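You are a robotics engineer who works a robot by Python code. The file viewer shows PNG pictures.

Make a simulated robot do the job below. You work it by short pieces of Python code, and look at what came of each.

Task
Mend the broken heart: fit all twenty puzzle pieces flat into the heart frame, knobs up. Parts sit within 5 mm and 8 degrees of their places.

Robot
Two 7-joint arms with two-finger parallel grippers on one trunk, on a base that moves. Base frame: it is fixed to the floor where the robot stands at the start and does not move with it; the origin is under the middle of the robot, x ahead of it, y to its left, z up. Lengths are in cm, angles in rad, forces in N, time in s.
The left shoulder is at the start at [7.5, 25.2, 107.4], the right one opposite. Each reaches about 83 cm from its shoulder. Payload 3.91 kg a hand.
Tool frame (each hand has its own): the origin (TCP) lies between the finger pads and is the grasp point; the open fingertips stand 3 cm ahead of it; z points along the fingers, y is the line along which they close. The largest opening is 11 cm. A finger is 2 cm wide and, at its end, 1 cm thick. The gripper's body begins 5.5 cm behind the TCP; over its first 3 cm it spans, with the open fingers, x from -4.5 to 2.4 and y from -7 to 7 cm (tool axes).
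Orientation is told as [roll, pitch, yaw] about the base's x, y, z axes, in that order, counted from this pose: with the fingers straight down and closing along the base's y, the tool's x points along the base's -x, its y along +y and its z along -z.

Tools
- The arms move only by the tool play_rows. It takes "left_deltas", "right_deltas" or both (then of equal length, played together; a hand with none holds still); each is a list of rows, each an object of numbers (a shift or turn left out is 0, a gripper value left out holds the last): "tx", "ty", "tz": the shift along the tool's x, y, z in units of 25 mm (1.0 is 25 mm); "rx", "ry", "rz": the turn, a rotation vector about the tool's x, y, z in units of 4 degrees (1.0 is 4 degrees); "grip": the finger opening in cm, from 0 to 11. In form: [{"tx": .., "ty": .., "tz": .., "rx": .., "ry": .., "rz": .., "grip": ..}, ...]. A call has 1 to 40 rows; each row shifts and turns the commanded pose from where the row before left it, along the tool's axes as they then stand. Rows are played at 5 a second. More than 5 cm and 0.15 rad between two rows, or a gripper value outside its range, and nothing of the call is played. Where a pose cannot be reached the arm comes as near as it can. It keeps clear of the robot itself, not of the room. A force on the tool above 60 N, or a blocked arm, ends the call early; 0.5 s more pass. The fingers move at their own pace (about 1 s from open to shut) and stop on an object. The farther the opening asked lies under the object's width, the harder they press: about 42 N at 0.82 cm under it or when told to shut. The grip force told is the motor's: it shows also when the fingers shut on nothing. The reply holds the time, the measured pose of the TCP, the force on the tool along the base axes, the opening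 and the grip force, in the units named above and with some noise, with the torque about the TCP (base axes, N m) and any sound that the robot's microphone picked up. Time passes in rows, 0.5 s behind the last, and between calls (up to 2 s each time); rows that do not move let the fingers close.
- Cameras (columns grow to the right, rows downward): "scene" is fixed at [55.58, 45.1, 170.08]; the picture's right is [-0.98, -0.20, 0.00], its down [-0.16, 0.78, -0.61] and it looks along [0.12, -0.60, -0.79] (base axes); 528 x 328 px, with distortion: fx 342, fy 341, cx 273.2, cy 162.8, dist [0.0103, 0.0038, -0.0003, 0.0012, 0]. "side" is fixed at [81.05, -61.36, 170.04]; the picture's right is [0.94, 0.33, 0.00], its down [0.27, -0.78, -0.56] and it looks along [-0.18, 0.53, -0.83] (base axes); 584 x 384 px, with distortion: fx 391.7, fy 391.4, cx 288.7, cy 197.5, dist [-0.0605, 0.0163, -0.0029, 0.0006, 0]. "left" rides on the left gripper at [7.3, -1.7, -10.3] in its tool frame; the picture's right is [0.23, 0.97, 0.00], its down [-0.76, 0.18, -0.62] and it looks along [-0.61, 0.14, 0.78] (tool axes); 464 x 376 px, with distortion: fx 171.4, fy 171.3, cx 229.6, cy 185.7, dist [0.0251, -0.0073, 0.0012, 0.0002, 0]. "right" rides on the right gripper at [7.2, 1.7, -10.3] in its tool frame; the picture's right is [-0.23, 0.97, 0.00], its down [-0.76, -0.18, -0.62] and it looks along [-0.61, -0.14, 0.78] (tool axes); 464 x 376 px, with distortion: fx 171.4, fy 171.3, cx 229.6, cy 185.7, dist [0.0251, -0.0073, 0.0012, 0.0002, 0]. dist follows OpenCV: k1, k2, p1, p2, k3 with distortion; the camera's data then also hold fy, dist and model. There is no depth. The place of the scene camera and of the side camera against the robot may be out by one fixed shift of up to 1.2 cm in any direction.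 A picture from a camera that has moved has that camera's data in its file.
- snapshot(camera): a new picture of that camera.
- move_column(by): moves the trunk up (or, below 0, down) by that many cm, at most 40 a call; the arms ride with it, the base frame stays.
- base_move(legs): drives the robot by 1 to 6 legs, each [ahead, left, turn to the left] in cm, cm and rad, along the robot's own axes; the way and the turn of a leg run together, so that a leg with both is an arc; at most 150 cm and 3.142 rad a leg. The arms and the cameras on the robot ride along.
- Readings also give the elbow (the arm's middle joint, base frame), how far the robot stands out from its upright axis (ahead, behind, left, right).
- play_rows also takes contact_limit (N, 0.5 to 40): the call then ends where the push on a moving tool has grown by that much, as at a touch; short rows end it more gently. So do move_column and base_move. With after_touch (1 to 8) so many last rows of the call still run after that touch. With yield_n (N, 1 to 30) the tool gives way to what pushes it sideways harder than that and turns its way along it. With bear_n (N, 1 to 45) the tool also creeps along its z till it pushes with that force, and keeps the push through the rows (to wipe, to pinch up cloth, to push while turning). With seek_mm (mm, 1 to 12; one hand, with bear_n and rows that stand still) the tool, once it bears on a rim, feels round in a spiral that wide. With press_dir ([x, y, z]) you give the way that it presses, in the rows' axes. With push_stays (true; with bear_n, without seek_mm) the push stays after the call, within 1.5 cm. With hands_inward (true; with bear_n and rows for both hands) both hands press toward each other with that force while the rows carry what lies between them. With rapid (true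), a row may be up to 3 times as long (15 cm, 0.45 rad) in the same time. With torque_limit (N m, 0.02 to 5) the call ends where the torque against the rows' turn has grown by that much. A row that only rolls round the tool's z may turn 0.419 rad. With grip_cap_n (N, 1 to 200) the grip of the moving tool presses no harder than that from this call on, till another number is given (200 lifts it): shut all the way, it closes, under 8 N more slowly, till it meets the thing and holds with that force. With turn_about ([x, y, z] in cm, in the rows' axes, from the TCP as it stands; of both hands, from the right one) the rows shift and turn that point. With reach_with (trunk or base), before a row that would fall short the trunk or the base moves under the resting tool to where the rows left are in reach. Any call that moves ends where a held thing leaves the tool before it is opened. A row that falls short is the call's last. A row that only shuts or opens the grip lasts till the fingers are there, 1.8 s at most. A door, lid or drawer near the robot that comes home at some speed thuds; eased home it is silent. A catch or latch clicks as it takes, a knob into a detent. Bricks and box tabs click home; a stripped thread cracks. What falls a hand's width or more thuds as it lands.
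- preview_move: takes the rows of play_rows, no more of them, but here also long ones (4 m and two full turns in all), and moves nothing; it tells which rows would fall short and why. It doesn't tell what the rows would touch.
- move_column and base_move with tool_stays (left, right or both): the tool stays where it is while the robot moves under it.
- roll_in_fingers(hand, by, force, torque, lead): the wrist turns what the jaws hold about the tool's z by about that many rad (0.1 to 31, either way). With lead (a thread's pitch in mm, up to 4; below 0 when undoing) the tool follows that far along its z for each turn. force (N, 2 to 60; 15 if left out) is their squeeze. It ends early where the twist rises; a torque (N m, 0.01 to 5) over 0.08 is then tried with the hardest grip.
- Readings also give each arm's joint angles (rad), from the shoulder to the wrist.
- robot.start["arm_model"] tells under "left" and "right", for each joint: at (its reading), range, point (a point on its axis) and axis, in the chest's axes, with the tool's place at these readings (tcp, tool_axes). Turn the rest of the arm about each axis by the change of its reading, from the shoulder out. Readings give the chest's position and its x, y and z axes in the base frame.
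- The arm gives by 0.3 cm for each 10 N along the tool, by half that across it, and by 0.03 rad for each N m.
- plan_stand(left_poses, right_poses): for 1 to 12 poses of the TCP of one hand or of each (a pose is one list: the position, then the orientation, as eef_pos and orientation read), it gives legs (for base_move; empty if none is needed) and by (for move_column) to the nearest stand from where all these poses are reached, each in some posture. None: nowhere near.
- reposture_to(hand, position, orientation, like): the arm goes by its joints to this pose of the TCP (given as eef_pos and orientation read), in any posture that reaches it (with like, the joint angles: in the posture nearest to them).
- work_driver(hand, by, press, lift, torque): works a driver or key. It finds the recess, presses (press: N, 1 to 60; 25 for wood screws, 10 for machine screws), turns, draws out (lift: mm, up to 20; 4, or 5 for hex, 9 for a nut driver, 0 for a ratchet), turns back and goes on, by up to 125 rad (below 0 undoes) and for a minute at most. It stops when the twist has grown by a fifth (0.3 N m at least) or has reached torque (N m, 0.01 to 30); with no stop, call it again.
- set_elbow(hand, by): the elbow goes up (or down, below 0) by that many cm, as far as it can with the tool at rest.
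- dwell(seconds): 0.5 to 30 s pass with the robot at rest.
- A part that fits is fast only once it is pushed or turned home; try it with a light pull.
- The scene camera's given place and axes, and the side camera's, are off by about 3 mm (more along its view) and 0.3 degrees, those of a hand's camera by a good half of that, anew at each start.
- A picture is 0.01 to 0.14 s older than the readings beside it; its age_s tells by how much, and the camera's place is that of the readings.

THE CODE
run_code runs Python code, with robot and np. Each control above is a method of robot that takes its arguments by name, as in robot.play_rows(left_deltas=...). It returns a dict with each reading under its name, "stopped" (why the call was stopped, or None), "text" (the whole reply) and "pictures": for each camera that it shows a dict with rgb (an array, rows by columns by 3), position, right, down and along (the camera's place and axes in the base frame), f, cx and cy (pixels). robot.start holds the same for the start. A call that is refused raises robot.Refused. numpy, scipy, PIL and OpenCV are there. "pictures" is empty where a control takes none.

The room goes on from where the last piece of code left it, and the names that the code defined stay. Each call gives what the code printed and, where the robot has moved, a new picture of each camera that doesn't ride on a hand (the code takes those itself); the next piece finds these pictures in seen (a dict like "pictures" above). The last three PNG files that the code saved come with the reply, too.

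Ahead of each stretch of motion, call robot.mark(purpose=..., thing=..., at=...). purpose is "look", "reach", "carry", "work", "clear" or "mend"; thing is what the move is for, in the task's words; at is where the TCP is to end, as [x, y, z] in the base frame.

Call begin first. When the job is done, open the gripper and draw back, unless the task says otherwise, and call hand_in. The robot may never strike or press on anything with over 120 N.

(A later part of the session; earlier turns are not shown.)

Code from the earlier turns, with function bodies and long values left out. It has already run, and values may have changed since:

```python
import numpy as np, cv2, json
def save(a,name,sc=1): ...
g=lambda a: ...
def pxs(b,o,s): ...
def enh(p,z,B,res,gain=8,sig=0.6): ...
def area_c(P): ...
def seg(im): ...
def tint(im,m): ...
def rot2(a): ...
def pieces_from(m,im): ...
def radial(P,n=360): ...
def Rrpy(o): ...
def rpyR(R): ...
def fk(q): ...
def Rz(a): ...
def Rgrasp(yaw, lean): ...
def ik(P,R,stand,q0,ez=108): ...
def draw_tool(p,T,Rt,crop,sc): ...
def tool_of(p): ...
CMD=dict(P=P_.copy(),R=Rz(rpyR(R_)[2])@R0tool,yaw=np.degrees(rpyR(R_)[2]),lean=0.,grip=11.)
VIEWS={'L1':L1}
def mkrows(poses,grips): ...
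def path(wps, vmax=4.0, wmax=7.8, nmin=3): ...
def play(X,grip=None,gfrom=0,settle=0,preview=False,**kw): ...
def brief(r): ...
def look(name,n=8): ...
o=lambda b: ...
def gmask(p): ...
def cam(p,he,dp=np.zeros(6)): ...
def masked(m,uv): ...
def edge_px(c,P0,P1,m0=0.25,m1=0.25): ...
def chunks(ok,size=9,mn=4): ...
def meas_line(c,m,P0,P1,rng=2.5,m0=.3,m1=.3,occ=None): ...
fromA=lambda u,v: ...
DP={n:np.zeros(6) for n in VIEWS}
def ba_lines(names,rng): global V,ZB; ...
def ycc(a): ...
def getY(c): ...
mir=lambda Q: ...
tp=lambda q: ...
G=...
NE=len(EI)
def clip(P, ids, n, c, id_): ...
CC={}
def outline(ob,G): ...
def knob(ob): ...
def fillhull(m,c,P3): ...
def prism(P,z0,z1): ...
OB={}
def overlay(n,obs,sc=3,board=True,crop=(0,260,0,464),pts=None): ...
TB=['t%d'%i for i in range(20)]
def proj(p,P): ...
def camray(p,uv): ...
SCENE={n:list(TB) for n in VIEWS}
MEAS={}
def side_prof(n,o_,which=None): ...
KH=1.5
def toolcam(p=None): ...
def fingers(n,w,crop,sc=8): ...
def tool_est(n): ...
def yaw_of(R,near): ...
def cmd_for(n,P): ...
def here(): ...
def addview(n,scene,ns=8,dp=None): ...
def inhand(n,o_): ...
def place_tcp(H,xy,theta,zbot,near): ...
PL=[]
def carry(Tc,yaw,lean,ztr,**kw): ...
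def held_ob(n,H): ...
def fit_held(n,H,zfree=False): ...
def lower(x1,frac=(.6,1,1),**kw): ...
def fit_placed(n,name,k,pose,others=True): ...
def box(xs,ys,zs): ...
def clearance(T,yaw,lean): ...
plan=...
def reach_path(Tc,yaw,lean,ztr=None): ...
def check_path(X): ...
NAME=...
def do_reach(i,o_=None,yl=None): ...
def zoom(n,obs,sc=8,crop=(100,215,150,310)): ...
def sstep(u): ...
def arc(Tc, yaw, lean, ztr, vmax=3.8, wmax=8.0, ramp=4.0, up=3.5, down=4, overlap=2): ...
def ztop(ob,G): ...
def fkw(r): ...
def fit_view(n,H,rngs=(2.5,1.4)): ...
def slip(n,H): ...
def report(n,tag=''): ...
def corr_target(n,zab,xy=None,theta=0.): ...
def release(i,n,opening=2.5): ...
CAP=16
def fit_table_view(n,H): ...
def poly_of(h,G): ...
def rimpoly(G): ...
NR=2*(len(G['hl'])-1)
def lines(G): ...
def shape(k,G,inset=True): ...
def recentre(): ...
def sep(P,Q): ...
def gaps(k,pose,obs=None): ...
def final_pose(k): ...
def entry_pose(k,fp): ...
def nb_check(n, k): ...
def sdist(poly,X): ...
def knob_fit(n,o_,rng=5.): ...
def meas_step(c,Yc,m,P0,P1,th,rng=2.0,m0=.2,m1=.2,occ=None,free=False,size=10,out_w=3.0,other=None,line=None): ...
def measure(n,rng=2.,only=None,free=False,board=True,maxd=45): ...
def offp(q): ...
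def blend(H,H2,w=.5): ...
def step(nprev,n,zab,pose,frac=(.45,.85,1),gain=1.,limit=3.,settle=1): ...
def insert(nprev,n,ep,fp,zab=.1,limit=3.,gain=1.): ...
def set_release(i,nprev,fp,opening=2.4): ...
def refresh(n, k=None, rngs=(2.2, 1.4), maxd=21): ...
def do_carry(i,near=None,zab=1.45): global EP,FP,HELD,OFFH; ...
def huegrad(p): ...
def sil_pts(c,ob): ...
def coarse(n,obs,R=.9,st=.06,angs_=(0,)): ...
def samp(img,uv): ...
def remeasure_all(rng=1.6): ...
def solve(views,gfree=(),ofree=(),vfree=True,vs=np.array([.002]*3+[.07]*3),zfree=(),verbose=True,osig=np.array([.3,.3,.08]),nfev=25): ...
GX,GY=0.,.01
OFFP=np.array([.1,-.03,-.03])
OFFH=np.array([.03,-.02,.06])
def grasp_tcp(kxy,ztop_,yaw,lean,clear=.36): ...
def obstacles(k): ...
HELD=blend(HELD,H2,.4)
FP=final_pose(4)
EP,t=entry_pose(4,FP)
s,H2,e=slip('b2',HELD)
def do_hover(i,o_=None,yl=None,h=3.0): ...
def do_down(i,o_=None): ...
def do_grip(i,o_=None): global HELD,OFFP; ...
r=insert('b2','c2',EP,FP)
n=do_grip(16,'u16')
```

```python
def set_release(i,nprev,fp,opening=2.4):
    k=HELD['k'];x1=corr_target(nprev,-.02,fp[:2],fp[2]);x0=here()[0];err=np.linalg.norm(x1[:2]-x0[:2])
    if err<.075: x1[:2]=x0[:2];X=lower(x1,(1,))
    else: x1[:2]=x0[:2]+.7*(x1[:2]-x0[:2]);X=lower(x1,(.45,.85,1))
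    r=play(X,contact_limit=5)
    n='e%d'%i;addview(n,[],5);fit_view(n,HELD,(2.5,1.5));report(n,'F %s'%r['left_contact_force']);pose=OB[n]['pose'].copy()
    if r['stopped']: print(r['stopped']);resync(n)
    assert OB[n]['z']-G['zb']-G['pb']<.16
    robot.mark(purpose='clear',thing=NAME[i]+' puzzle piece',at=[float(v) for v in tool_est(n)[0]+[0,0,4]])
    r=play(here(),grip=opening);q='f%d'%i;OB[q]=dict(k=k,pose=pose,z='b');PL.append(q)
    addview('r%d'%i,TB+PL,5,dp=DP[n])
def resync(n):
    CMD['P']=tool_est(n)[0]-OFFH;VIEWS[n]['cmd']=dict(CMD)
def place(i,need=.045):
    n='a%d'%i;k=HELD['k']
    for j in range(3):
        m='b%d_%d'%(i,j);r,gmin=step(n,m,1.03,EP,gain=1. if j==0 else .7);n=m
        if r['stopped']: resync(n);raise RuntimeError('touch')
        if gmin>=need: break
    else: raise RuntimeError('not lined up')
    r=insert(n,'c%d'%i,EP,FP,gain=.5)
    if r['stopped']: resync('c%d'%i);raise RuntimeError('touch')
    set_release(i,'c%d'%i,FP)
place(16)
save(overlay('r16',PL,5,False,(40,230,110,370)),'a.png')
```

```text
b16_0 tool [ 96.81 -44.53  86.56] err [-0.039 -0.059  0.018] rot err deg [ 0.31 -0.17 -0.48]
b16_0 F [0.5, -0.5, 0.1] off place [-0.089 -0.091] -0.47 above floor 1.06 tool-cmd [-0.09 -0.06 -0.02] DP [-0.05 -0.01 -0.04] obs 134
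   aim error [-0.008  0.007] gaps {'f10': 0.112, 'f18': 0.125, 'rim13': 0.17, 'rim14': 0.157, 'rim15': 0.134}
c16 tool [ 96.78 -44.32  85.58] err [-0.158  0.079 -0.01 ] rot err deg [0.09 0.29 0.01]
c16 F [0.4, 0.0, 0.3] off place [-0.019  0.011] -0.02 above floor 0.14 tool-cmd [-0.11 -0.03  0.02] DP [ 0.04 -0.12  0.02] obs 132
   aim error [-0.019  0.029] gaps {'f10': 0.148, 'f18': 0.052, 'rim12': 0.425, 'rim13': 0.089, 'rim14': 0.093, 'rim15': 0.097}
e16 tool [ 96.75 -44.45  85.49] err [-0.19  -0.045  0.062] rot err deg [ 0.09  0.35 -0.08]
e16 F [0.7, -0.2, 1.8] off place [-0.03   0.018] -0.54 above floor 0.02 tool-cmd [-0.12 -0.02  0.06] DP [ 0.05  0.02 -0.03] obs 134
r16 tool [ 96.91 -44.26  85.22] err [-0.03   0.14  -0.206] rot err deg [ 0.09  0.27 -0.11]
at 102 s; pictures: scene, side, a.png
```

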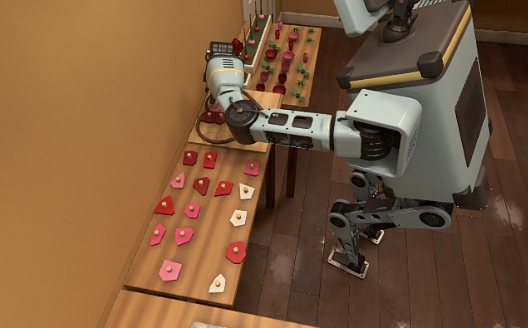

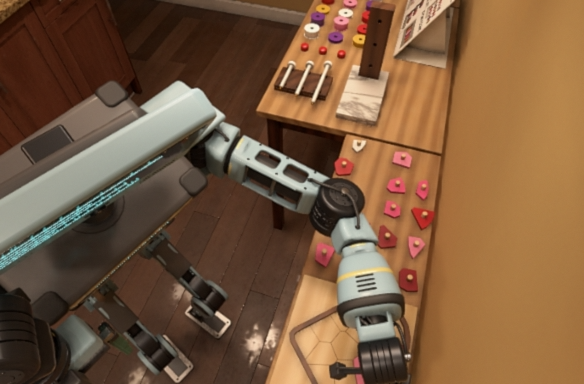

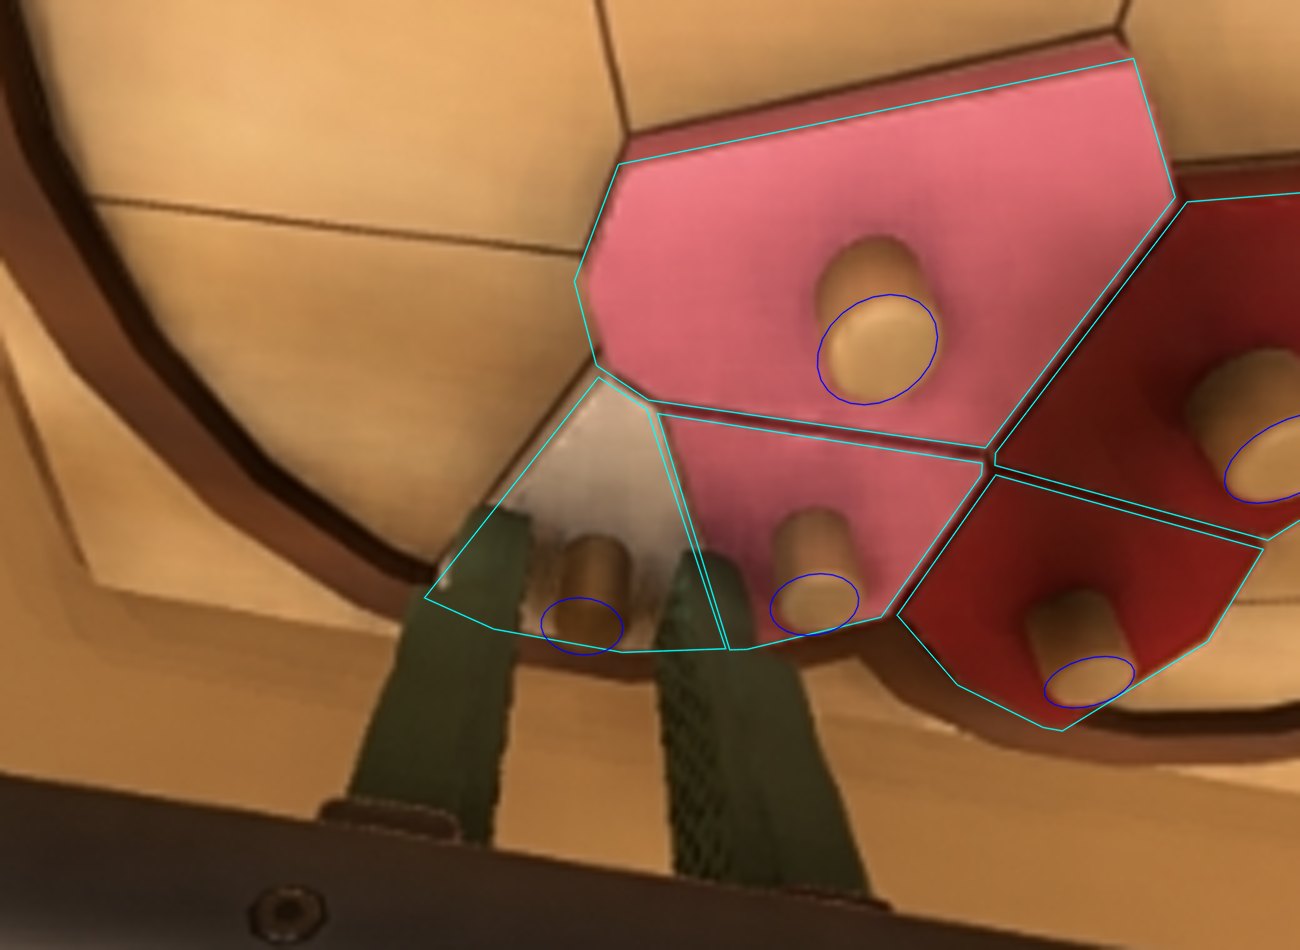

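```python
def fetch(i,near=None):
    do_hover(i);do_down(i);n=do_grip(i);a=zoom(n,[n],6,(100,215,160,300))
    ok=do_carry(i,near);b=zoom('a%d'%i,['a%d'%i]+PL,6,(70,220,130,330))
    im=np.zeros((900,a.shape[1]+b.shape[1],3),np.uint8);im[:a.shape[0],:a.shape[1]]=a;im[:,a.shape[1]:]=b;save(im,'p%d.png'%i);return ok
ok=fetch(12)
```

```text
reach 12 rows 22 clear [2.2 9.6] every row is in reach
t 107.0 stop None pos [96.38, 10.31, 87.27] ori [-0.005, -0.262, -0.188] F [-0.9, -0.2, 0.2] M [-0.01, 0.02, 0.01] w 3.0 0.1 q [1.691, 1.475, -1.15, 1.349, 1.534, -1.297, 0.016] el [60.99, 14.81, 106.27]
h12 tool [96.25 10.41 87.44] err [-0.117  0.035  0.092] rot err deg [-0.2   0.17  0.19]
coarse [-0.05  0.    0.  ] [ 0.05 -0.1   0.  ] 0.056
h12 obs 83 DP [ 0.04  0.01 -0.05] tool-cmd [-0.07  0.04  0.04] piece moved [ 0.002 -0.011  0.002] res [0.0, -0.0, 0.01, 0.01, -0.0, -0.02, 0.01, 0.03, -0.0, 0.03, 0.04]
down F [0.1, -0.3, 0.7]
grip 1.22 14.1 [-0.1, 0.1, 0.3]
g12 tool [96.53 10.24 84.16] err [ 0.078 -0.074 -0.088] rot err deg [-0.28  0.15  0.12]
g12 obs 76 DP [-0.    0.01  0.14] [-0.04  0.02  0.07] tool-cmd [ 0.04 -0.03 -0.02] knob in tool [0.12 0.   2.5 ] moved [-0.022 -0.056  0.001] sd [0.008 0.016 0.007] res [0.0, 0.0, -0.01, 0.0, -0.01, -0.02, 0.0, -0.07, 0.08]
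carry 12 rows 21 yaw 11 clear [ 2.1 21.9] every row is in reach
t 114.4 stop None pos [96.74, -31.23, 86.81] ori [-0.004, -0.263, 0.19] F [-0.2, -0.7, 0.2] M [0.04, 0.0, 0.0] w 1.22 14.3 q [1.833, 0.67, -1.206, 1.511, 1.082, -1.66, 1.279] el [75.79, -5.65, 100.86]
a12 tool [ 96.76 -31.07  86.91] err [0.086 0.071 0.054] rot err deg [-0.36 -0.06 -0.21]
  placed {'f10': [-0.01, -0.01, -0.39], 'f14': [-0.01, 0.03, 0.04], 'f18': [0.07, 0.01, -1.21], 'f2': [0.01, 0.08, -0.28], 'f16': [-0.02, 0.03, -0.75]} changed {}
slip [-0.007 -0.001] 0.23 [-0.01, 0.02, 0.02, 0.0, -0.0, 0.01, -0.01, 0.0]
a12  off place [-0.127  0.165] 0.13 above floor 1.47 tool-cmd [0.   0.04 0.03] DP [-0.08 -0.03 -0.03] obs 132
final [-0.02  0.05] 0.3 entry [-0.06  0.05] room 0.08 {'f2': 0.088, 'rim6': 0.082, 'rim7': 0.094, 'rim8': 0.101, 'rim9': 0.114}
at 114 s; pictures: scene, side
```

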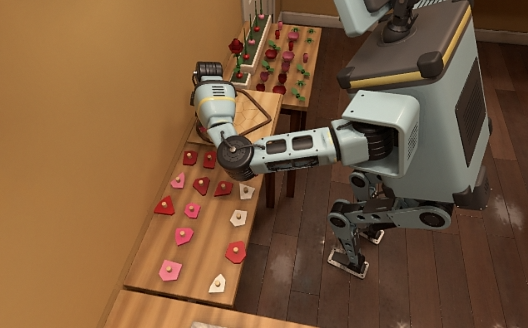

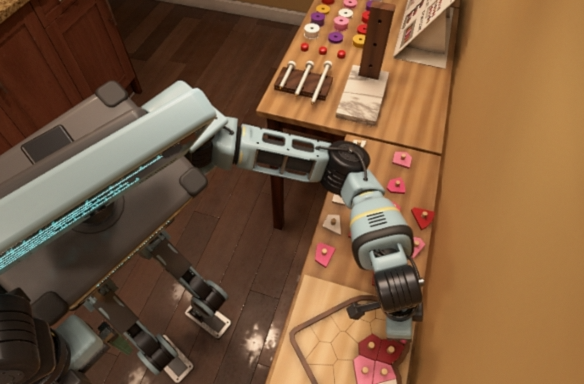

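View /workdir/runs/start0/p12.png

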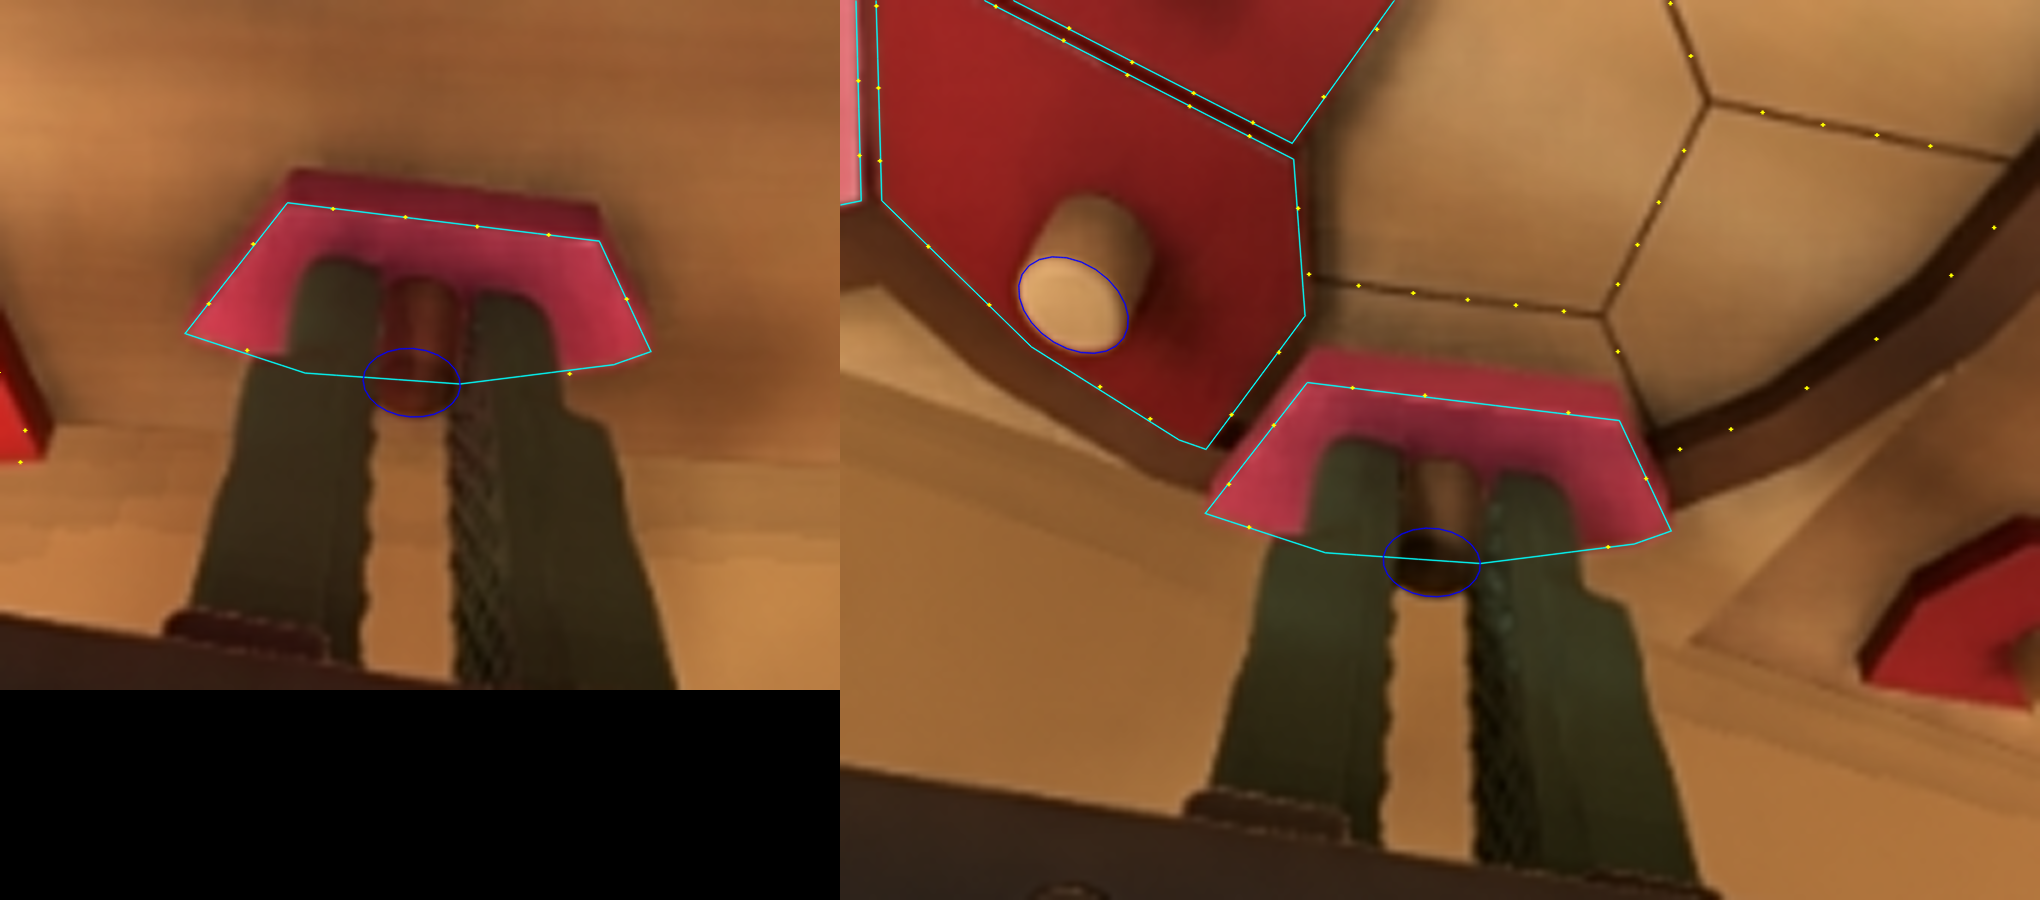

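```python
def entry_pose(k,fp):
    obs=obstacles(k);P0=(shape(k,G)[0]-CC[k])@rot2(fp[2]).T+fp[:2];obs={q:Q for q,Q in obs.items() if sep(P0,Q)<.6};best=(-9,None)
    for dx in np.arange(-.24,.241,.02):
        for dy in np.arange(-.24,.241,.02):
            t=min([.17]+[sep(P0+[dx,dy],Q) for Q in obs.values()]);sc=t-.15*np.hypot(dx,dy)
            if sc>best[0]: best=(sc,np.r_[fp[:2]+[dx,dy],fp[2]],t)
    return best[1],best[2]
def fetch(i,near=None):
    do_hover(i);do_down(i);n=do_grip(i);save(zoom(n,[n],6,(100,215,160,300)),'a.png')
    ok=do_carry(i,near);save(zoom('a%d'%i,['a%d'%i]+PL,6,(70,220,130,330)),'b.png');return ok
EP,t=entry_pose(2,FP);print((EP[:2]-CC[2]).round(2),t)
place(12);ok=fetch(8)
```

```text
[-0.24  0.13] 0.1221244536783388
b12_0 tool [ 96.44 -31.11  86.52] err [-0.121  0.075  0.097] rot err deg [-0.01  0.06 -0.07]
b12_0 F [0.0, 0.9, -0.2] off place [-0.329  0.118] 0.43 above floor 1.04 tool-cmd [-0.09  0.04  0.03] DP [ 0.03 -0.02 -0.06] obs 123
   aim error [-0.092 -0.007] gaps {'f2': 0.099, 'rim6': 0.185, 'rim7': 0.267, 'rim8': 0.325, 'rim9': 0.379}
c12 tool [ 96.75 -31.25  85.46] err [-0.124  0.001 -0.018] rot err deg [0.03 0.13 0.03]
c12 F [0.8, 0.2, -0.4] off place [-0.009  0.004] 0.46 above floor 0.15 tool-cmd [-0.08 -0.01  0.09] DP [ 0.03 -0.    0.1 ] obs 117
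   aim error [ 0.008 -0.042] gaps {'f2': 0.058, 'rim6': 0.093, 'rim7': 0.082, 'rim8': 0.069, 'rim9': 0.061}
e12 tool [ 96.74 -31.25  85.41] err [-0.14   0.004  0.104] rot err deg [0.09 0.05 0.12]
e12 F [0.2, -0.8, 0.6] off place [0.028 0.017] 0.46 above floor 0.01 tool-cmd [-0.04  0.01  0.12] DP [0.09 0.01 0.01] obs 117
r12 tool [ 96.74 -31.24  85.4 ] err [-0.14   0.015  0.093] rot err deg [0.09 0.05 0.12]
reach 8 rows 16 clear [ 1.8 21.8] every row is in reach
t 121.6 stop None pos [97.66, 1.15, 87.17] ori [-0.004, -0.344, 0.174] F [0.5, -0.3, -0.1] M [0.01, 0.0, -0.03] w 3.03 0.1 q [1.625, 1.37, -1.068, 1.59, 1.253, -1.33, 0.731] el [63.29, 12.72, 104.52]
h8 tool [97.55  1.   87.18] err [-0.08  -0.112 -0.155] rot err deg [-0.25  0.32 -0.04]
coarse [ 0.   -0.15  0.  ] [-0.05 -0.05  0.  ] 0.06
h8 obs 77 DP [-0.02  0.12  0.08] tool-cmd [-0.08  0.01 -0.06] piece moved [-0.008  0.012 -0.001] res [-0.01, -0.0, -0.03, 0.01, 0.01, -0.01, -0.0, 0.0, -0.01, 0.0, 0.0, 0.01, -0.02, -0.01, 0.0, -0.0, 0.01]
down F [0.0, 0.1, -0.2]
grip 1.19 14.2 [0.3, 0.0, 1.2]
g8 tool [97.79  1.05 84.29] err [ 0.058 -0.047 -0.068] rot err deg [-0.22 -0.14 -0.09]
g8 obs 69 DP [0.05 0.   0.1 ] [-0.08  0.1   0.05] tool-cmd [-0.02  0.08 -0.02] knob in tool [0.13 0.01 2.68] moved [-0.022  0.046 -0.003] sd [0.01  0.013 0.005] res [-0.01, -0.02, -0.0, 0.0, 0.01, -0.0, -0.02, -0.01, 0.02, -0.02, -0.0]
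carry 8 rows 23 yaw -16 clear [1.7 6. ] every row is in reach
t 129.4 stop None pos [94.86, -48.21, 86.88] ori [-0.004, -0.351, -0.274] F [0.1, 0.3, -0.8] M [0.03, 0.01, -0.05] w 1.19 14.6 q [1.885, 0.309, -1.278, 1.3, 1.005, -1.522, 0.986] el [77.21, -17.97, 101.16]
a8 tool [ 94.79 -47.98  86.85] err [-0.076  0.076 -0.111] rot err deg [-0.33 -0.03  0.23]
  placed {'f10': [-0.02, -0.02, -0.31], 'f14': [-0.01, 0.02, -0.02], 'f18': [0.06, 0.01, -1.19], 'f2': [0.01, 0.09, -0.16]} changed {}
slip [0.001 0.003] 0.25 [0.0, 0.0, 0.02, 0.0, -0.02, 0.0, -0.01, 0.01, 0.01]
a8  off place [-0.128 -0.017] 0.14 above floor 1.35 tool-cmd [-0.11 -0.05 -0.08] DP [-0.02 -0.12  0.04] obs 120
final [0.01 0.01] -0.1 entry [-0.03  0.03] room 0.10 {'f10': 0.1, 'f16': 0.133, 'rim15': 0.112, 'rim16': 0.114, 'rim17': 0.116, 'rim18': 0.113}
at 129 s; pictures: scene, side, a.png, b.png
```

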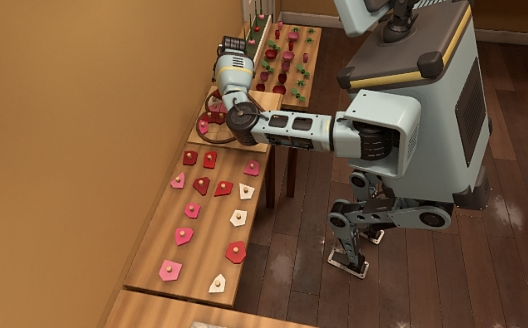

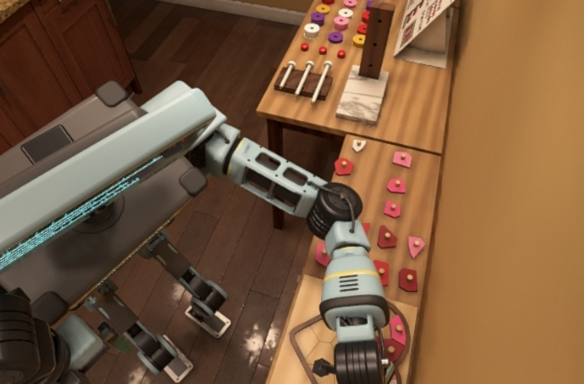

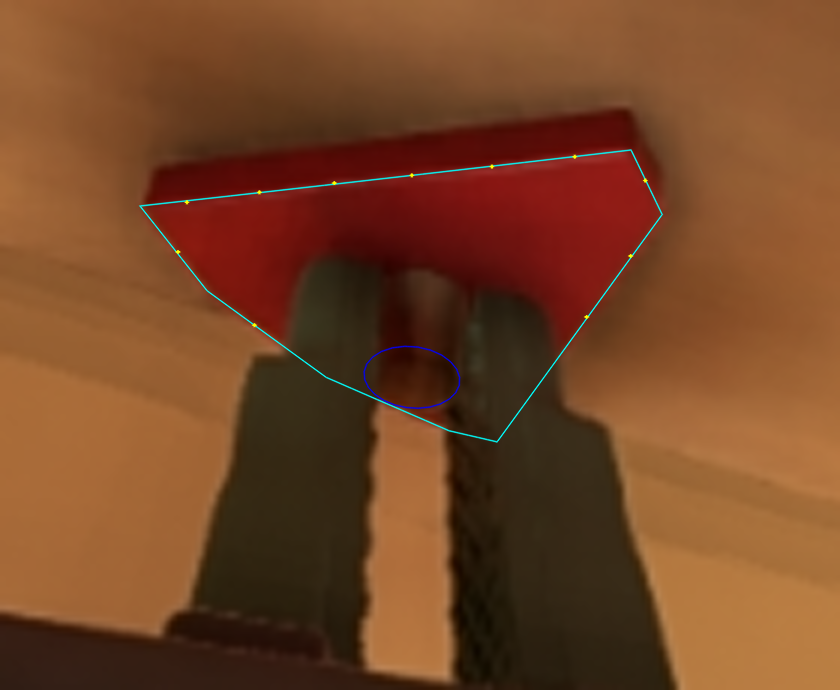

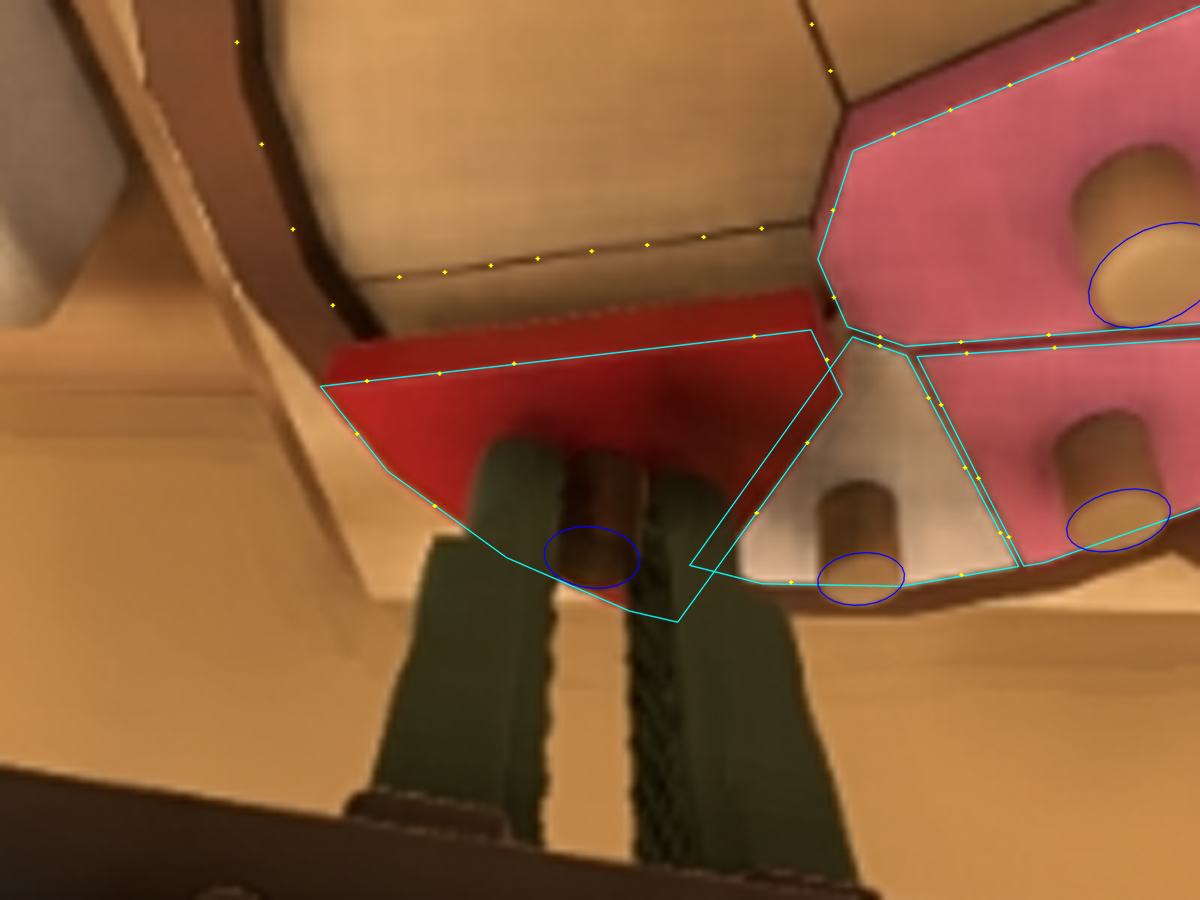

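```python
place(8);ok=fetch(9)
```

```text
b8_0 tool [ 94.81 -48.09  86.57] err [-0.145 -0.083 -0.077] rot err deg [-0.34  0.05 -0.11]
b8_0 F [0.0, 0.2, -0.3] off place [-0.023  0.037] -0.32 above floor 1.04 tool-cmd [-0.09 -0.03 -0.07] DP [0.05 0.02 0.  ] obs 108
   aim error [0.011 0.011] gaps {'f10': 0.096, 'f16': 0.128, 'rim15': 0.097, 'rim16': 0.104, 'rim17': 0.116, 'rim18': 0.123}
c8 tool [ 94.96 -48.04  85.64] err [-0.024  0.002 -0.069] rot err deg [-0.36  0.01 -0.17]
c8 F [-1.4, -0.2, 0.3] off place [0.   0.05] -0.32 above floor 0.06 tool-cmd [-0.1   0.02 -0.11] DP [-0.06  0.01 -0.02] obs 107
   aim error [-0.005  0.045] gaps {'f10': 0.094, 'f16': 0.107, 'rim15': 0.079, 'rim16': 0.092, 'rim17': 0.112, 'rim18': 0.129}
e8 tool [ 94.76 -48.01  85.6 ] err [-0.229  0.031 -0.025] rot err deg [-0.31 -0.02  0.14]
e8 F [-0.5, -0.6, -0.9] off place [-0.     0.067] 0.19 above floor 0.06 tool-cmd [-0.1   0.02 -0.03] DP [ 0.14 -0.01  0.01] obs 105
r8 tool [ 94.88 -48.    85.57] err [-0.103  0.047 -0.058] rot err deg [-0.3  -0.    0.06]
reach 9 rows 24 clear [3.9 6. ] every row is in reach
t 138.1 stop None pos [90.05, 0.89, 86.95] ori [0.003, -0.001, 1.949] F [-0.8, -0.2, -0.8] M [-0.03, 0.0, 0.0] w 2.97 0.1 q [1.546, 1.417, -0.965, 1.635, 1.492, -1.618, 2.48] el [62.36, 14.04, 104.92]
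h9 tool [90.05  1.03 87.08] err [-0.082  0.119 -0.08 ] rot err deg [ 0.    0.17 -0.23]
coarse [ 0.05 -0.15  0.  ] [0.1  0.05 0.03] 0.056
h9 obs 72 DP [-0.06  0.17  0.01] tool-cmd [-0.17  0.29 -0.05] piece moved [ 0.042  0.081 -0.008] res [0.02, -0.0, -0.0, 0.0, -0.02, -0.0, 0.04, 0.05, 0.04]
down F [0.2, -0.2, -0.3]
grip 1.17 13.4 [-0.7, -0.1, -0.1]
g9 tool [90.28  0.81 84.14] err [-0.062  0.079 -0.042] rot err deg [ 0.07  0.23 -0.18]
g9 obs 69 DP [ 0.06 -0.03  0.06] [0.06 0.07 0.07] tool-cmd [-0.    0.16  0.04] knob in tool [-0.18  0.04  2.45] moved [0.069 0.028 0.002] sd [0.016 0.012 0.01 ] res [-0.01, 0.0, -0.01, -0.01, 0.02, 0.03, 0.01, -0.0]
carry 9 rows 30 yaw -51 clear [ 2.4 23. ] every row is in reach
t 147.4 stop None pos [93.68, -31.69, 86.85] ori [-0.004, -0.001, -0.887] F [-0.8, 0.0, 0.0] M [0.05, 0.02, 0.02] w 1.17 12.8 q [1.843, 0.648, -1.176, 1.435, 1.321, -1.758, 0.173] el [76.4, -6.61, 100.76]
a9 tool [ 93.47 -31.54  86.82] err [-0.157  0.086 -0.081] rot err deg [-0.13  0.14  0.09]
  placed {'f14': [-0.02, 0.01, 0.04]} changed {}
slip [-0.058 -0.044] 0.12 [-0.03, 0.04, -0.02, -0.0, -0.01, -0.0]
a9  off place [-0.096  0.118] 0.46 above floor 1.47 tool-cmd [-0.09  0.   -0.02] DP [ 0.07 -0.08  0.07] obs 134
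final [-0.    0.03] 0.4 entry [-0.04  0.11] room 0.17 {'f14': 0.23, 'f2': 0.172, 'f12': 0.182}
at 147 s; pictures: scene, side, a.png, b.png
```

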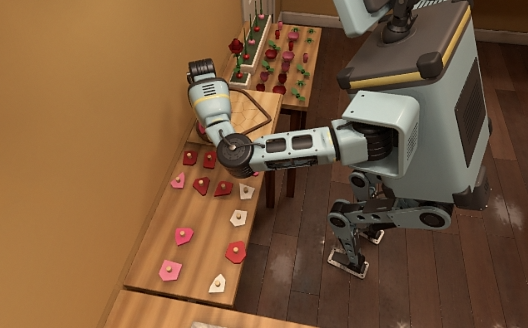

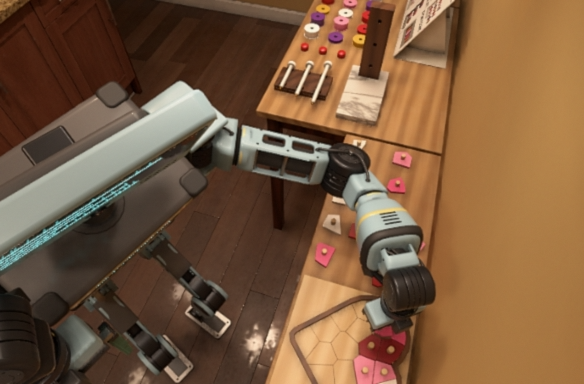

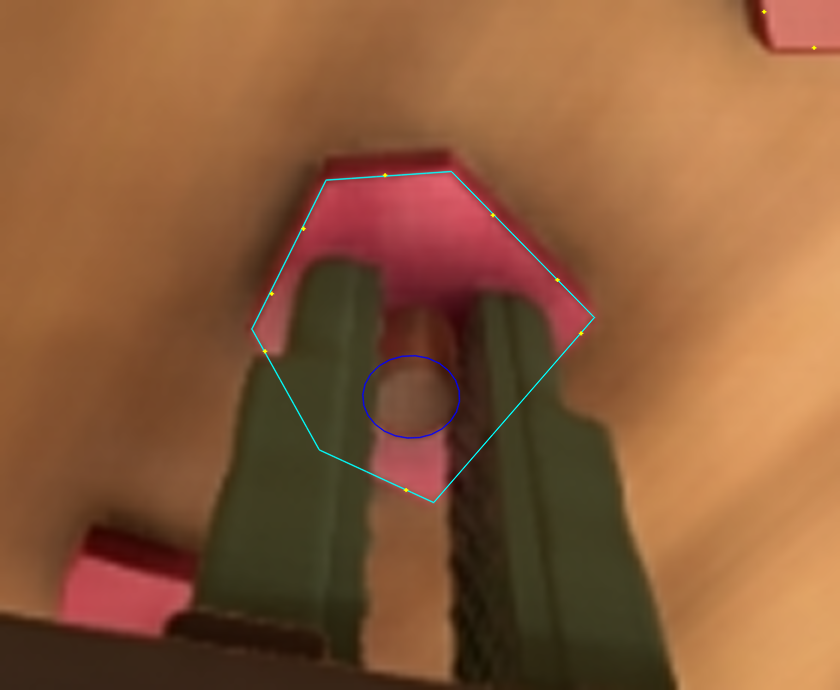

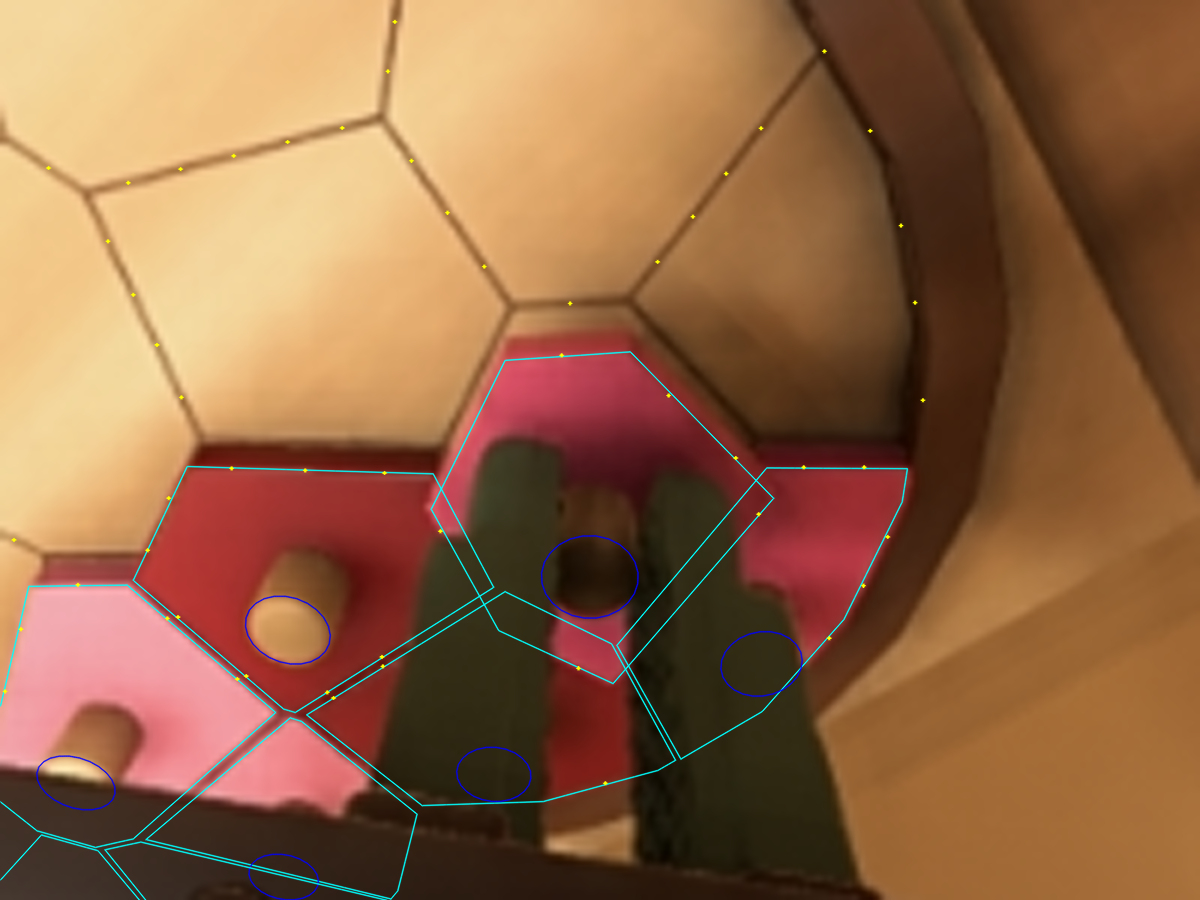

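```python
def place(i,need=.045):
    n='a%d'%i;k=HELD['k'];room=min(gaps(k,EP).values());err=np.linalg.norm(OB[n]['pose'][:2]-EP[:2]);g0=min(gaps(k,OB[n]['pose']).values())
    direct=room>=.15 and err<.2 and g0>.06
    if not direct:
        for j in range(3):
            m='b%d_%d'%(i,j);r,gmin=step(n,m,1.03,EP,gain=1. if j==0 else .7);n=m
            if r['stopped']: resync(n);raise RuntimeError('touch')
            if gmin>=need: break
        else: raise RuntimeError('not lined up')
    r=insert(n,'c%d'%i,EP,FP,gain=.8 if direct else .5)
    if r['stopped']: resync('c%d'%i);raise RuntimeError('touch')
    set_release(i,'c%d'%i,FP)
place(9);plan[19]=(-62,0);ok=fetch(19)
```

```text
c9 tool [ 93.64 -31.71  85.45] err [-0.078  0.008 -0.08 ] rot err deg [-0.1   0.27  0.1 ]
c9 F [-0.4, -0.1, -0.2] off place [0.026 0.024] 0.46 above floor 0.06 tool-cmd [-0.06  0.   -0.05] DP [ 0.01 -0.01  0.03] obs 116
   aim error [ 0.03  -0.002] gaps {'f14': 0.17, 'f2': 0.069, 'f12': 0.142}
e9 tool [ 93.63 -31.66  85.34] err [-0.097  0.053 -0.105] rot err deg [-0.1   0.18  0.23]
e9 F [-0.2, 0.2, -1.0] off place [0.023 0.027] 0.48 above floor -0.04 tool-cmd [-0.06  0.01 -0.07] DP [ 0.04 -0.04  0.04] obs 119
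r9 tool [ 93.64 -31.66  85.33] err [-0.086  0.055 -0.115] rot err deg [-0.09  0.18  0.23]
reach 19 rows 22 clear [ 2.3 22.9] every row is in reach
t 154.9 stop None pos [76.17, 20.16, 86.97] ori [0.0, -0.001, -1.085] F [-0.4, 0.2, -0.2] M [-0.02, 0.0, -0.01] w 2.98 0.1 q [1.618, 1.99, -1.349, 1.693, 1.742, -1.311, -1.04] el [46.43, 18.64, 113.32]
h19 tool [76.1  20.23 86.99] err [-0.085  0.    -0.136] rot err deg [-0.03 -0.02 -0.07]
coarse [0.   0.05 0.  ] [0.05 0.05 0.  ] 0.035
h19 obs 18 DP [ 0.06 -0.06 -0.05] tool-cmd [-0.03 -0.07 -0.18] piece moved [0.003 0.032 0.002] res [0.0, 0.01, 0.0, 0.0, 0.01, -0.0, -0.0, -0.01]
down F [-0.1, -0.1, 0.4]
grip 1.24 13.7 [-0.4, -0.2, 0.6]
g19 tool [76.14 20.52 84.08] err [-0.077  0.101 -0.237] rot err deg [-0.04 -0.05 -0.01]
g19 obs 13 DP [-0.08 -0.07 -0.17] [-0.03 -0.1   0.08] tool-cmd [-0.11 -0.03 -0.14] knob in tool [-0.06  0.01  2.4 ] moved [-0.05  -0.018 -0.005] sd [0.021 0.017 0.009] res [0.01, 0.0, 0.0, -0.01, -0.01]
Traceback (most recent call last):
  File "code64", line 14, in <module>
    place(9);plan[19]=(-62,0);ok=fetch(19)
                                 ~~~~~^^^^
  File "code62", line 10, in fetch
    do_hover(i);do_down(i);n=do_grip(i);save(zoom(n,[n],6,(100,215,160,300)),'a.png')
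                             ~~~~~~~^^^
  File "code59", line 31, in do_grip
    assert abs(kk[1]-GY)<.12 and np.abs(mv[:2]).max()<.25 and len(e)>=6
           ^^^^^^^^^^^^^^^^^^^^^^^^^^^^^^^^^^^^^^^^^^^^^^^^^^^^^^^^^^^^
AssertionError
at 158 s; pictures: scene, side
```

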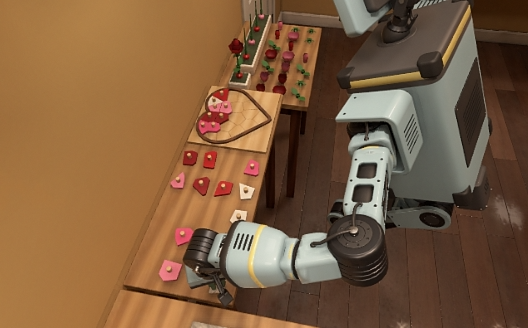

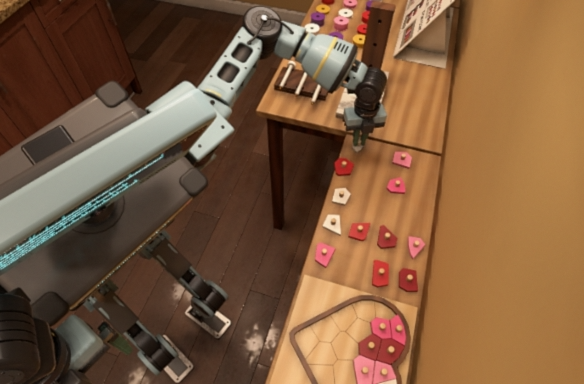

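```python
save(zoom('g19',['g19'],8,(100,215,160,300)),'a.png');save(overlay('g19',SCENE['g19'],3,False,pts=[q['uv'] for q in MEAS['g19']]),'b.png')
```

```text
at 158 s; pictures: a.png, b.png
```

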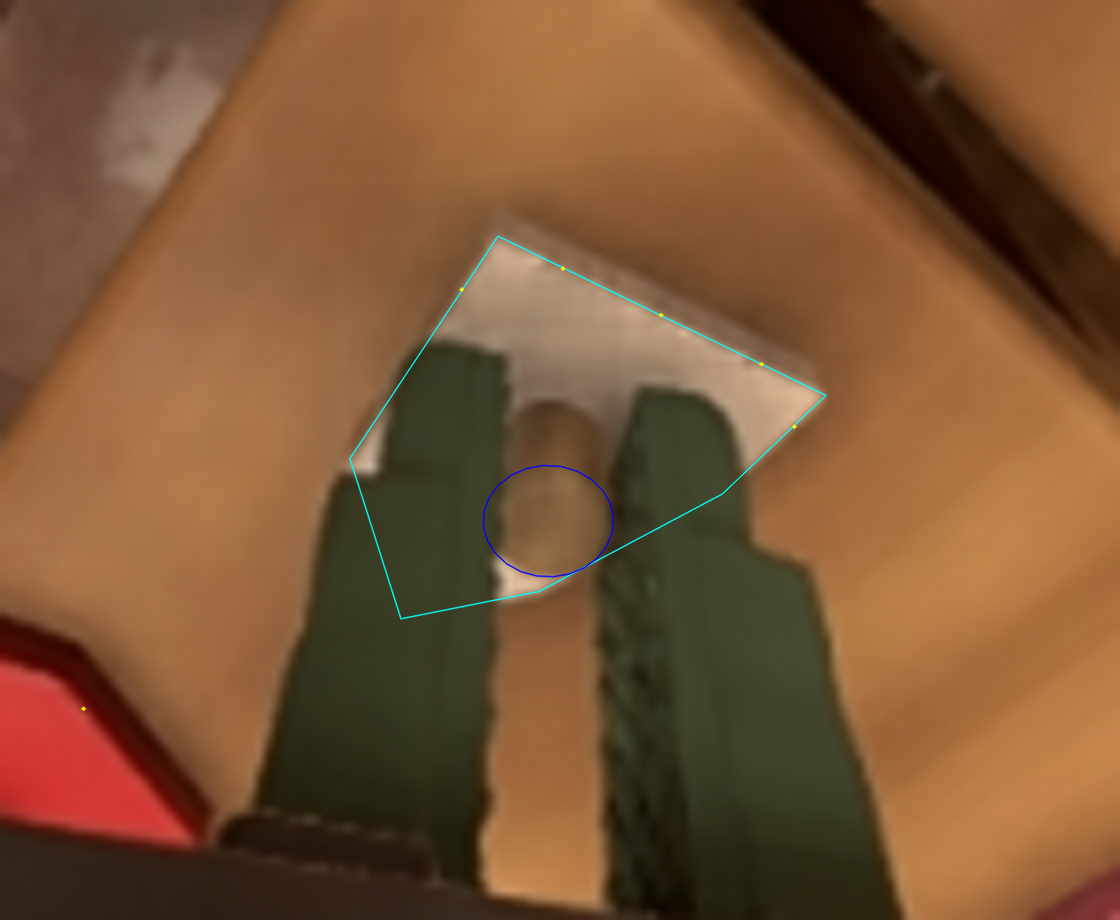

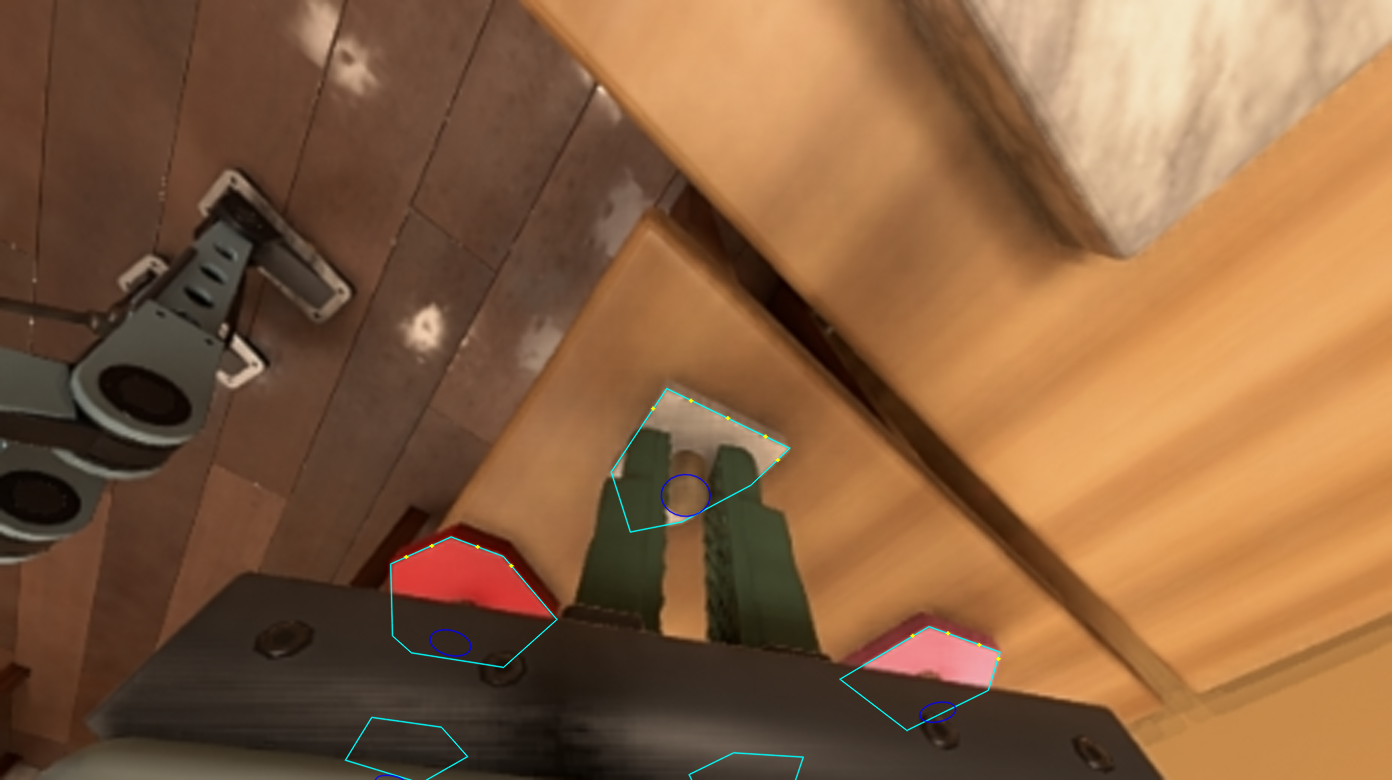

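```python
ok=do_carry(19);save(zoom('a19',['a19']+PL,6,(70,220,130,330)),'b.png')
```

```text
carry 19 rows 23 yaw 28 clear [ 3.  25.3] every row is in reach
t 162.8 stop None pos [93.58, -27.71, 86.71] ori [-0.003, -0.004, 0.485] F [0.5, 0.0, 0.3] M [0.0, 0.0, -0.03] w 1.24 13.9 q [1.782, 0.735, -1.11, 1.503, 1.299, -1.773, 1.503] el [75.19, -3.67, 100.28]
a19 tool [ 93.62 -27.78  86.76] err [ 0.046  0.131 -0.082] rot err deg [-0.08 -0.24 -0.18]
  placed {'f10': [-0.02, 0.0, -0.38], 'f14': [-0.02, 0.01, 0.1], 'f18': [0.07, 0.02, -1.17], 'f2': [0.01, 0.09, -0.19], 'f12': [0.03, 0.03, 0.28], 'f9': [0.01, 0.04, 0.54]} changed {}
slip [ 0.019 -0.013] -0.29 [0.01, 0.01, 0.01, -0.01, -0.01]
a19  off place [0.031 0.129] -0.34 above floor 1.46 tool-cmd [-0.03  0.14 -0.01] DP [-0.08  0.04  0.09] obs 124
final [-0.01  0.01] 0.1 entry [-0.03 -0.01] room 0.08 {'f12': 0.157, 'f9': 0.085, 'rim4': 0.088, 'rim5': 0.093, 'rim6': 0.098}
at 163 s; pictures: scene, side, b.png
```

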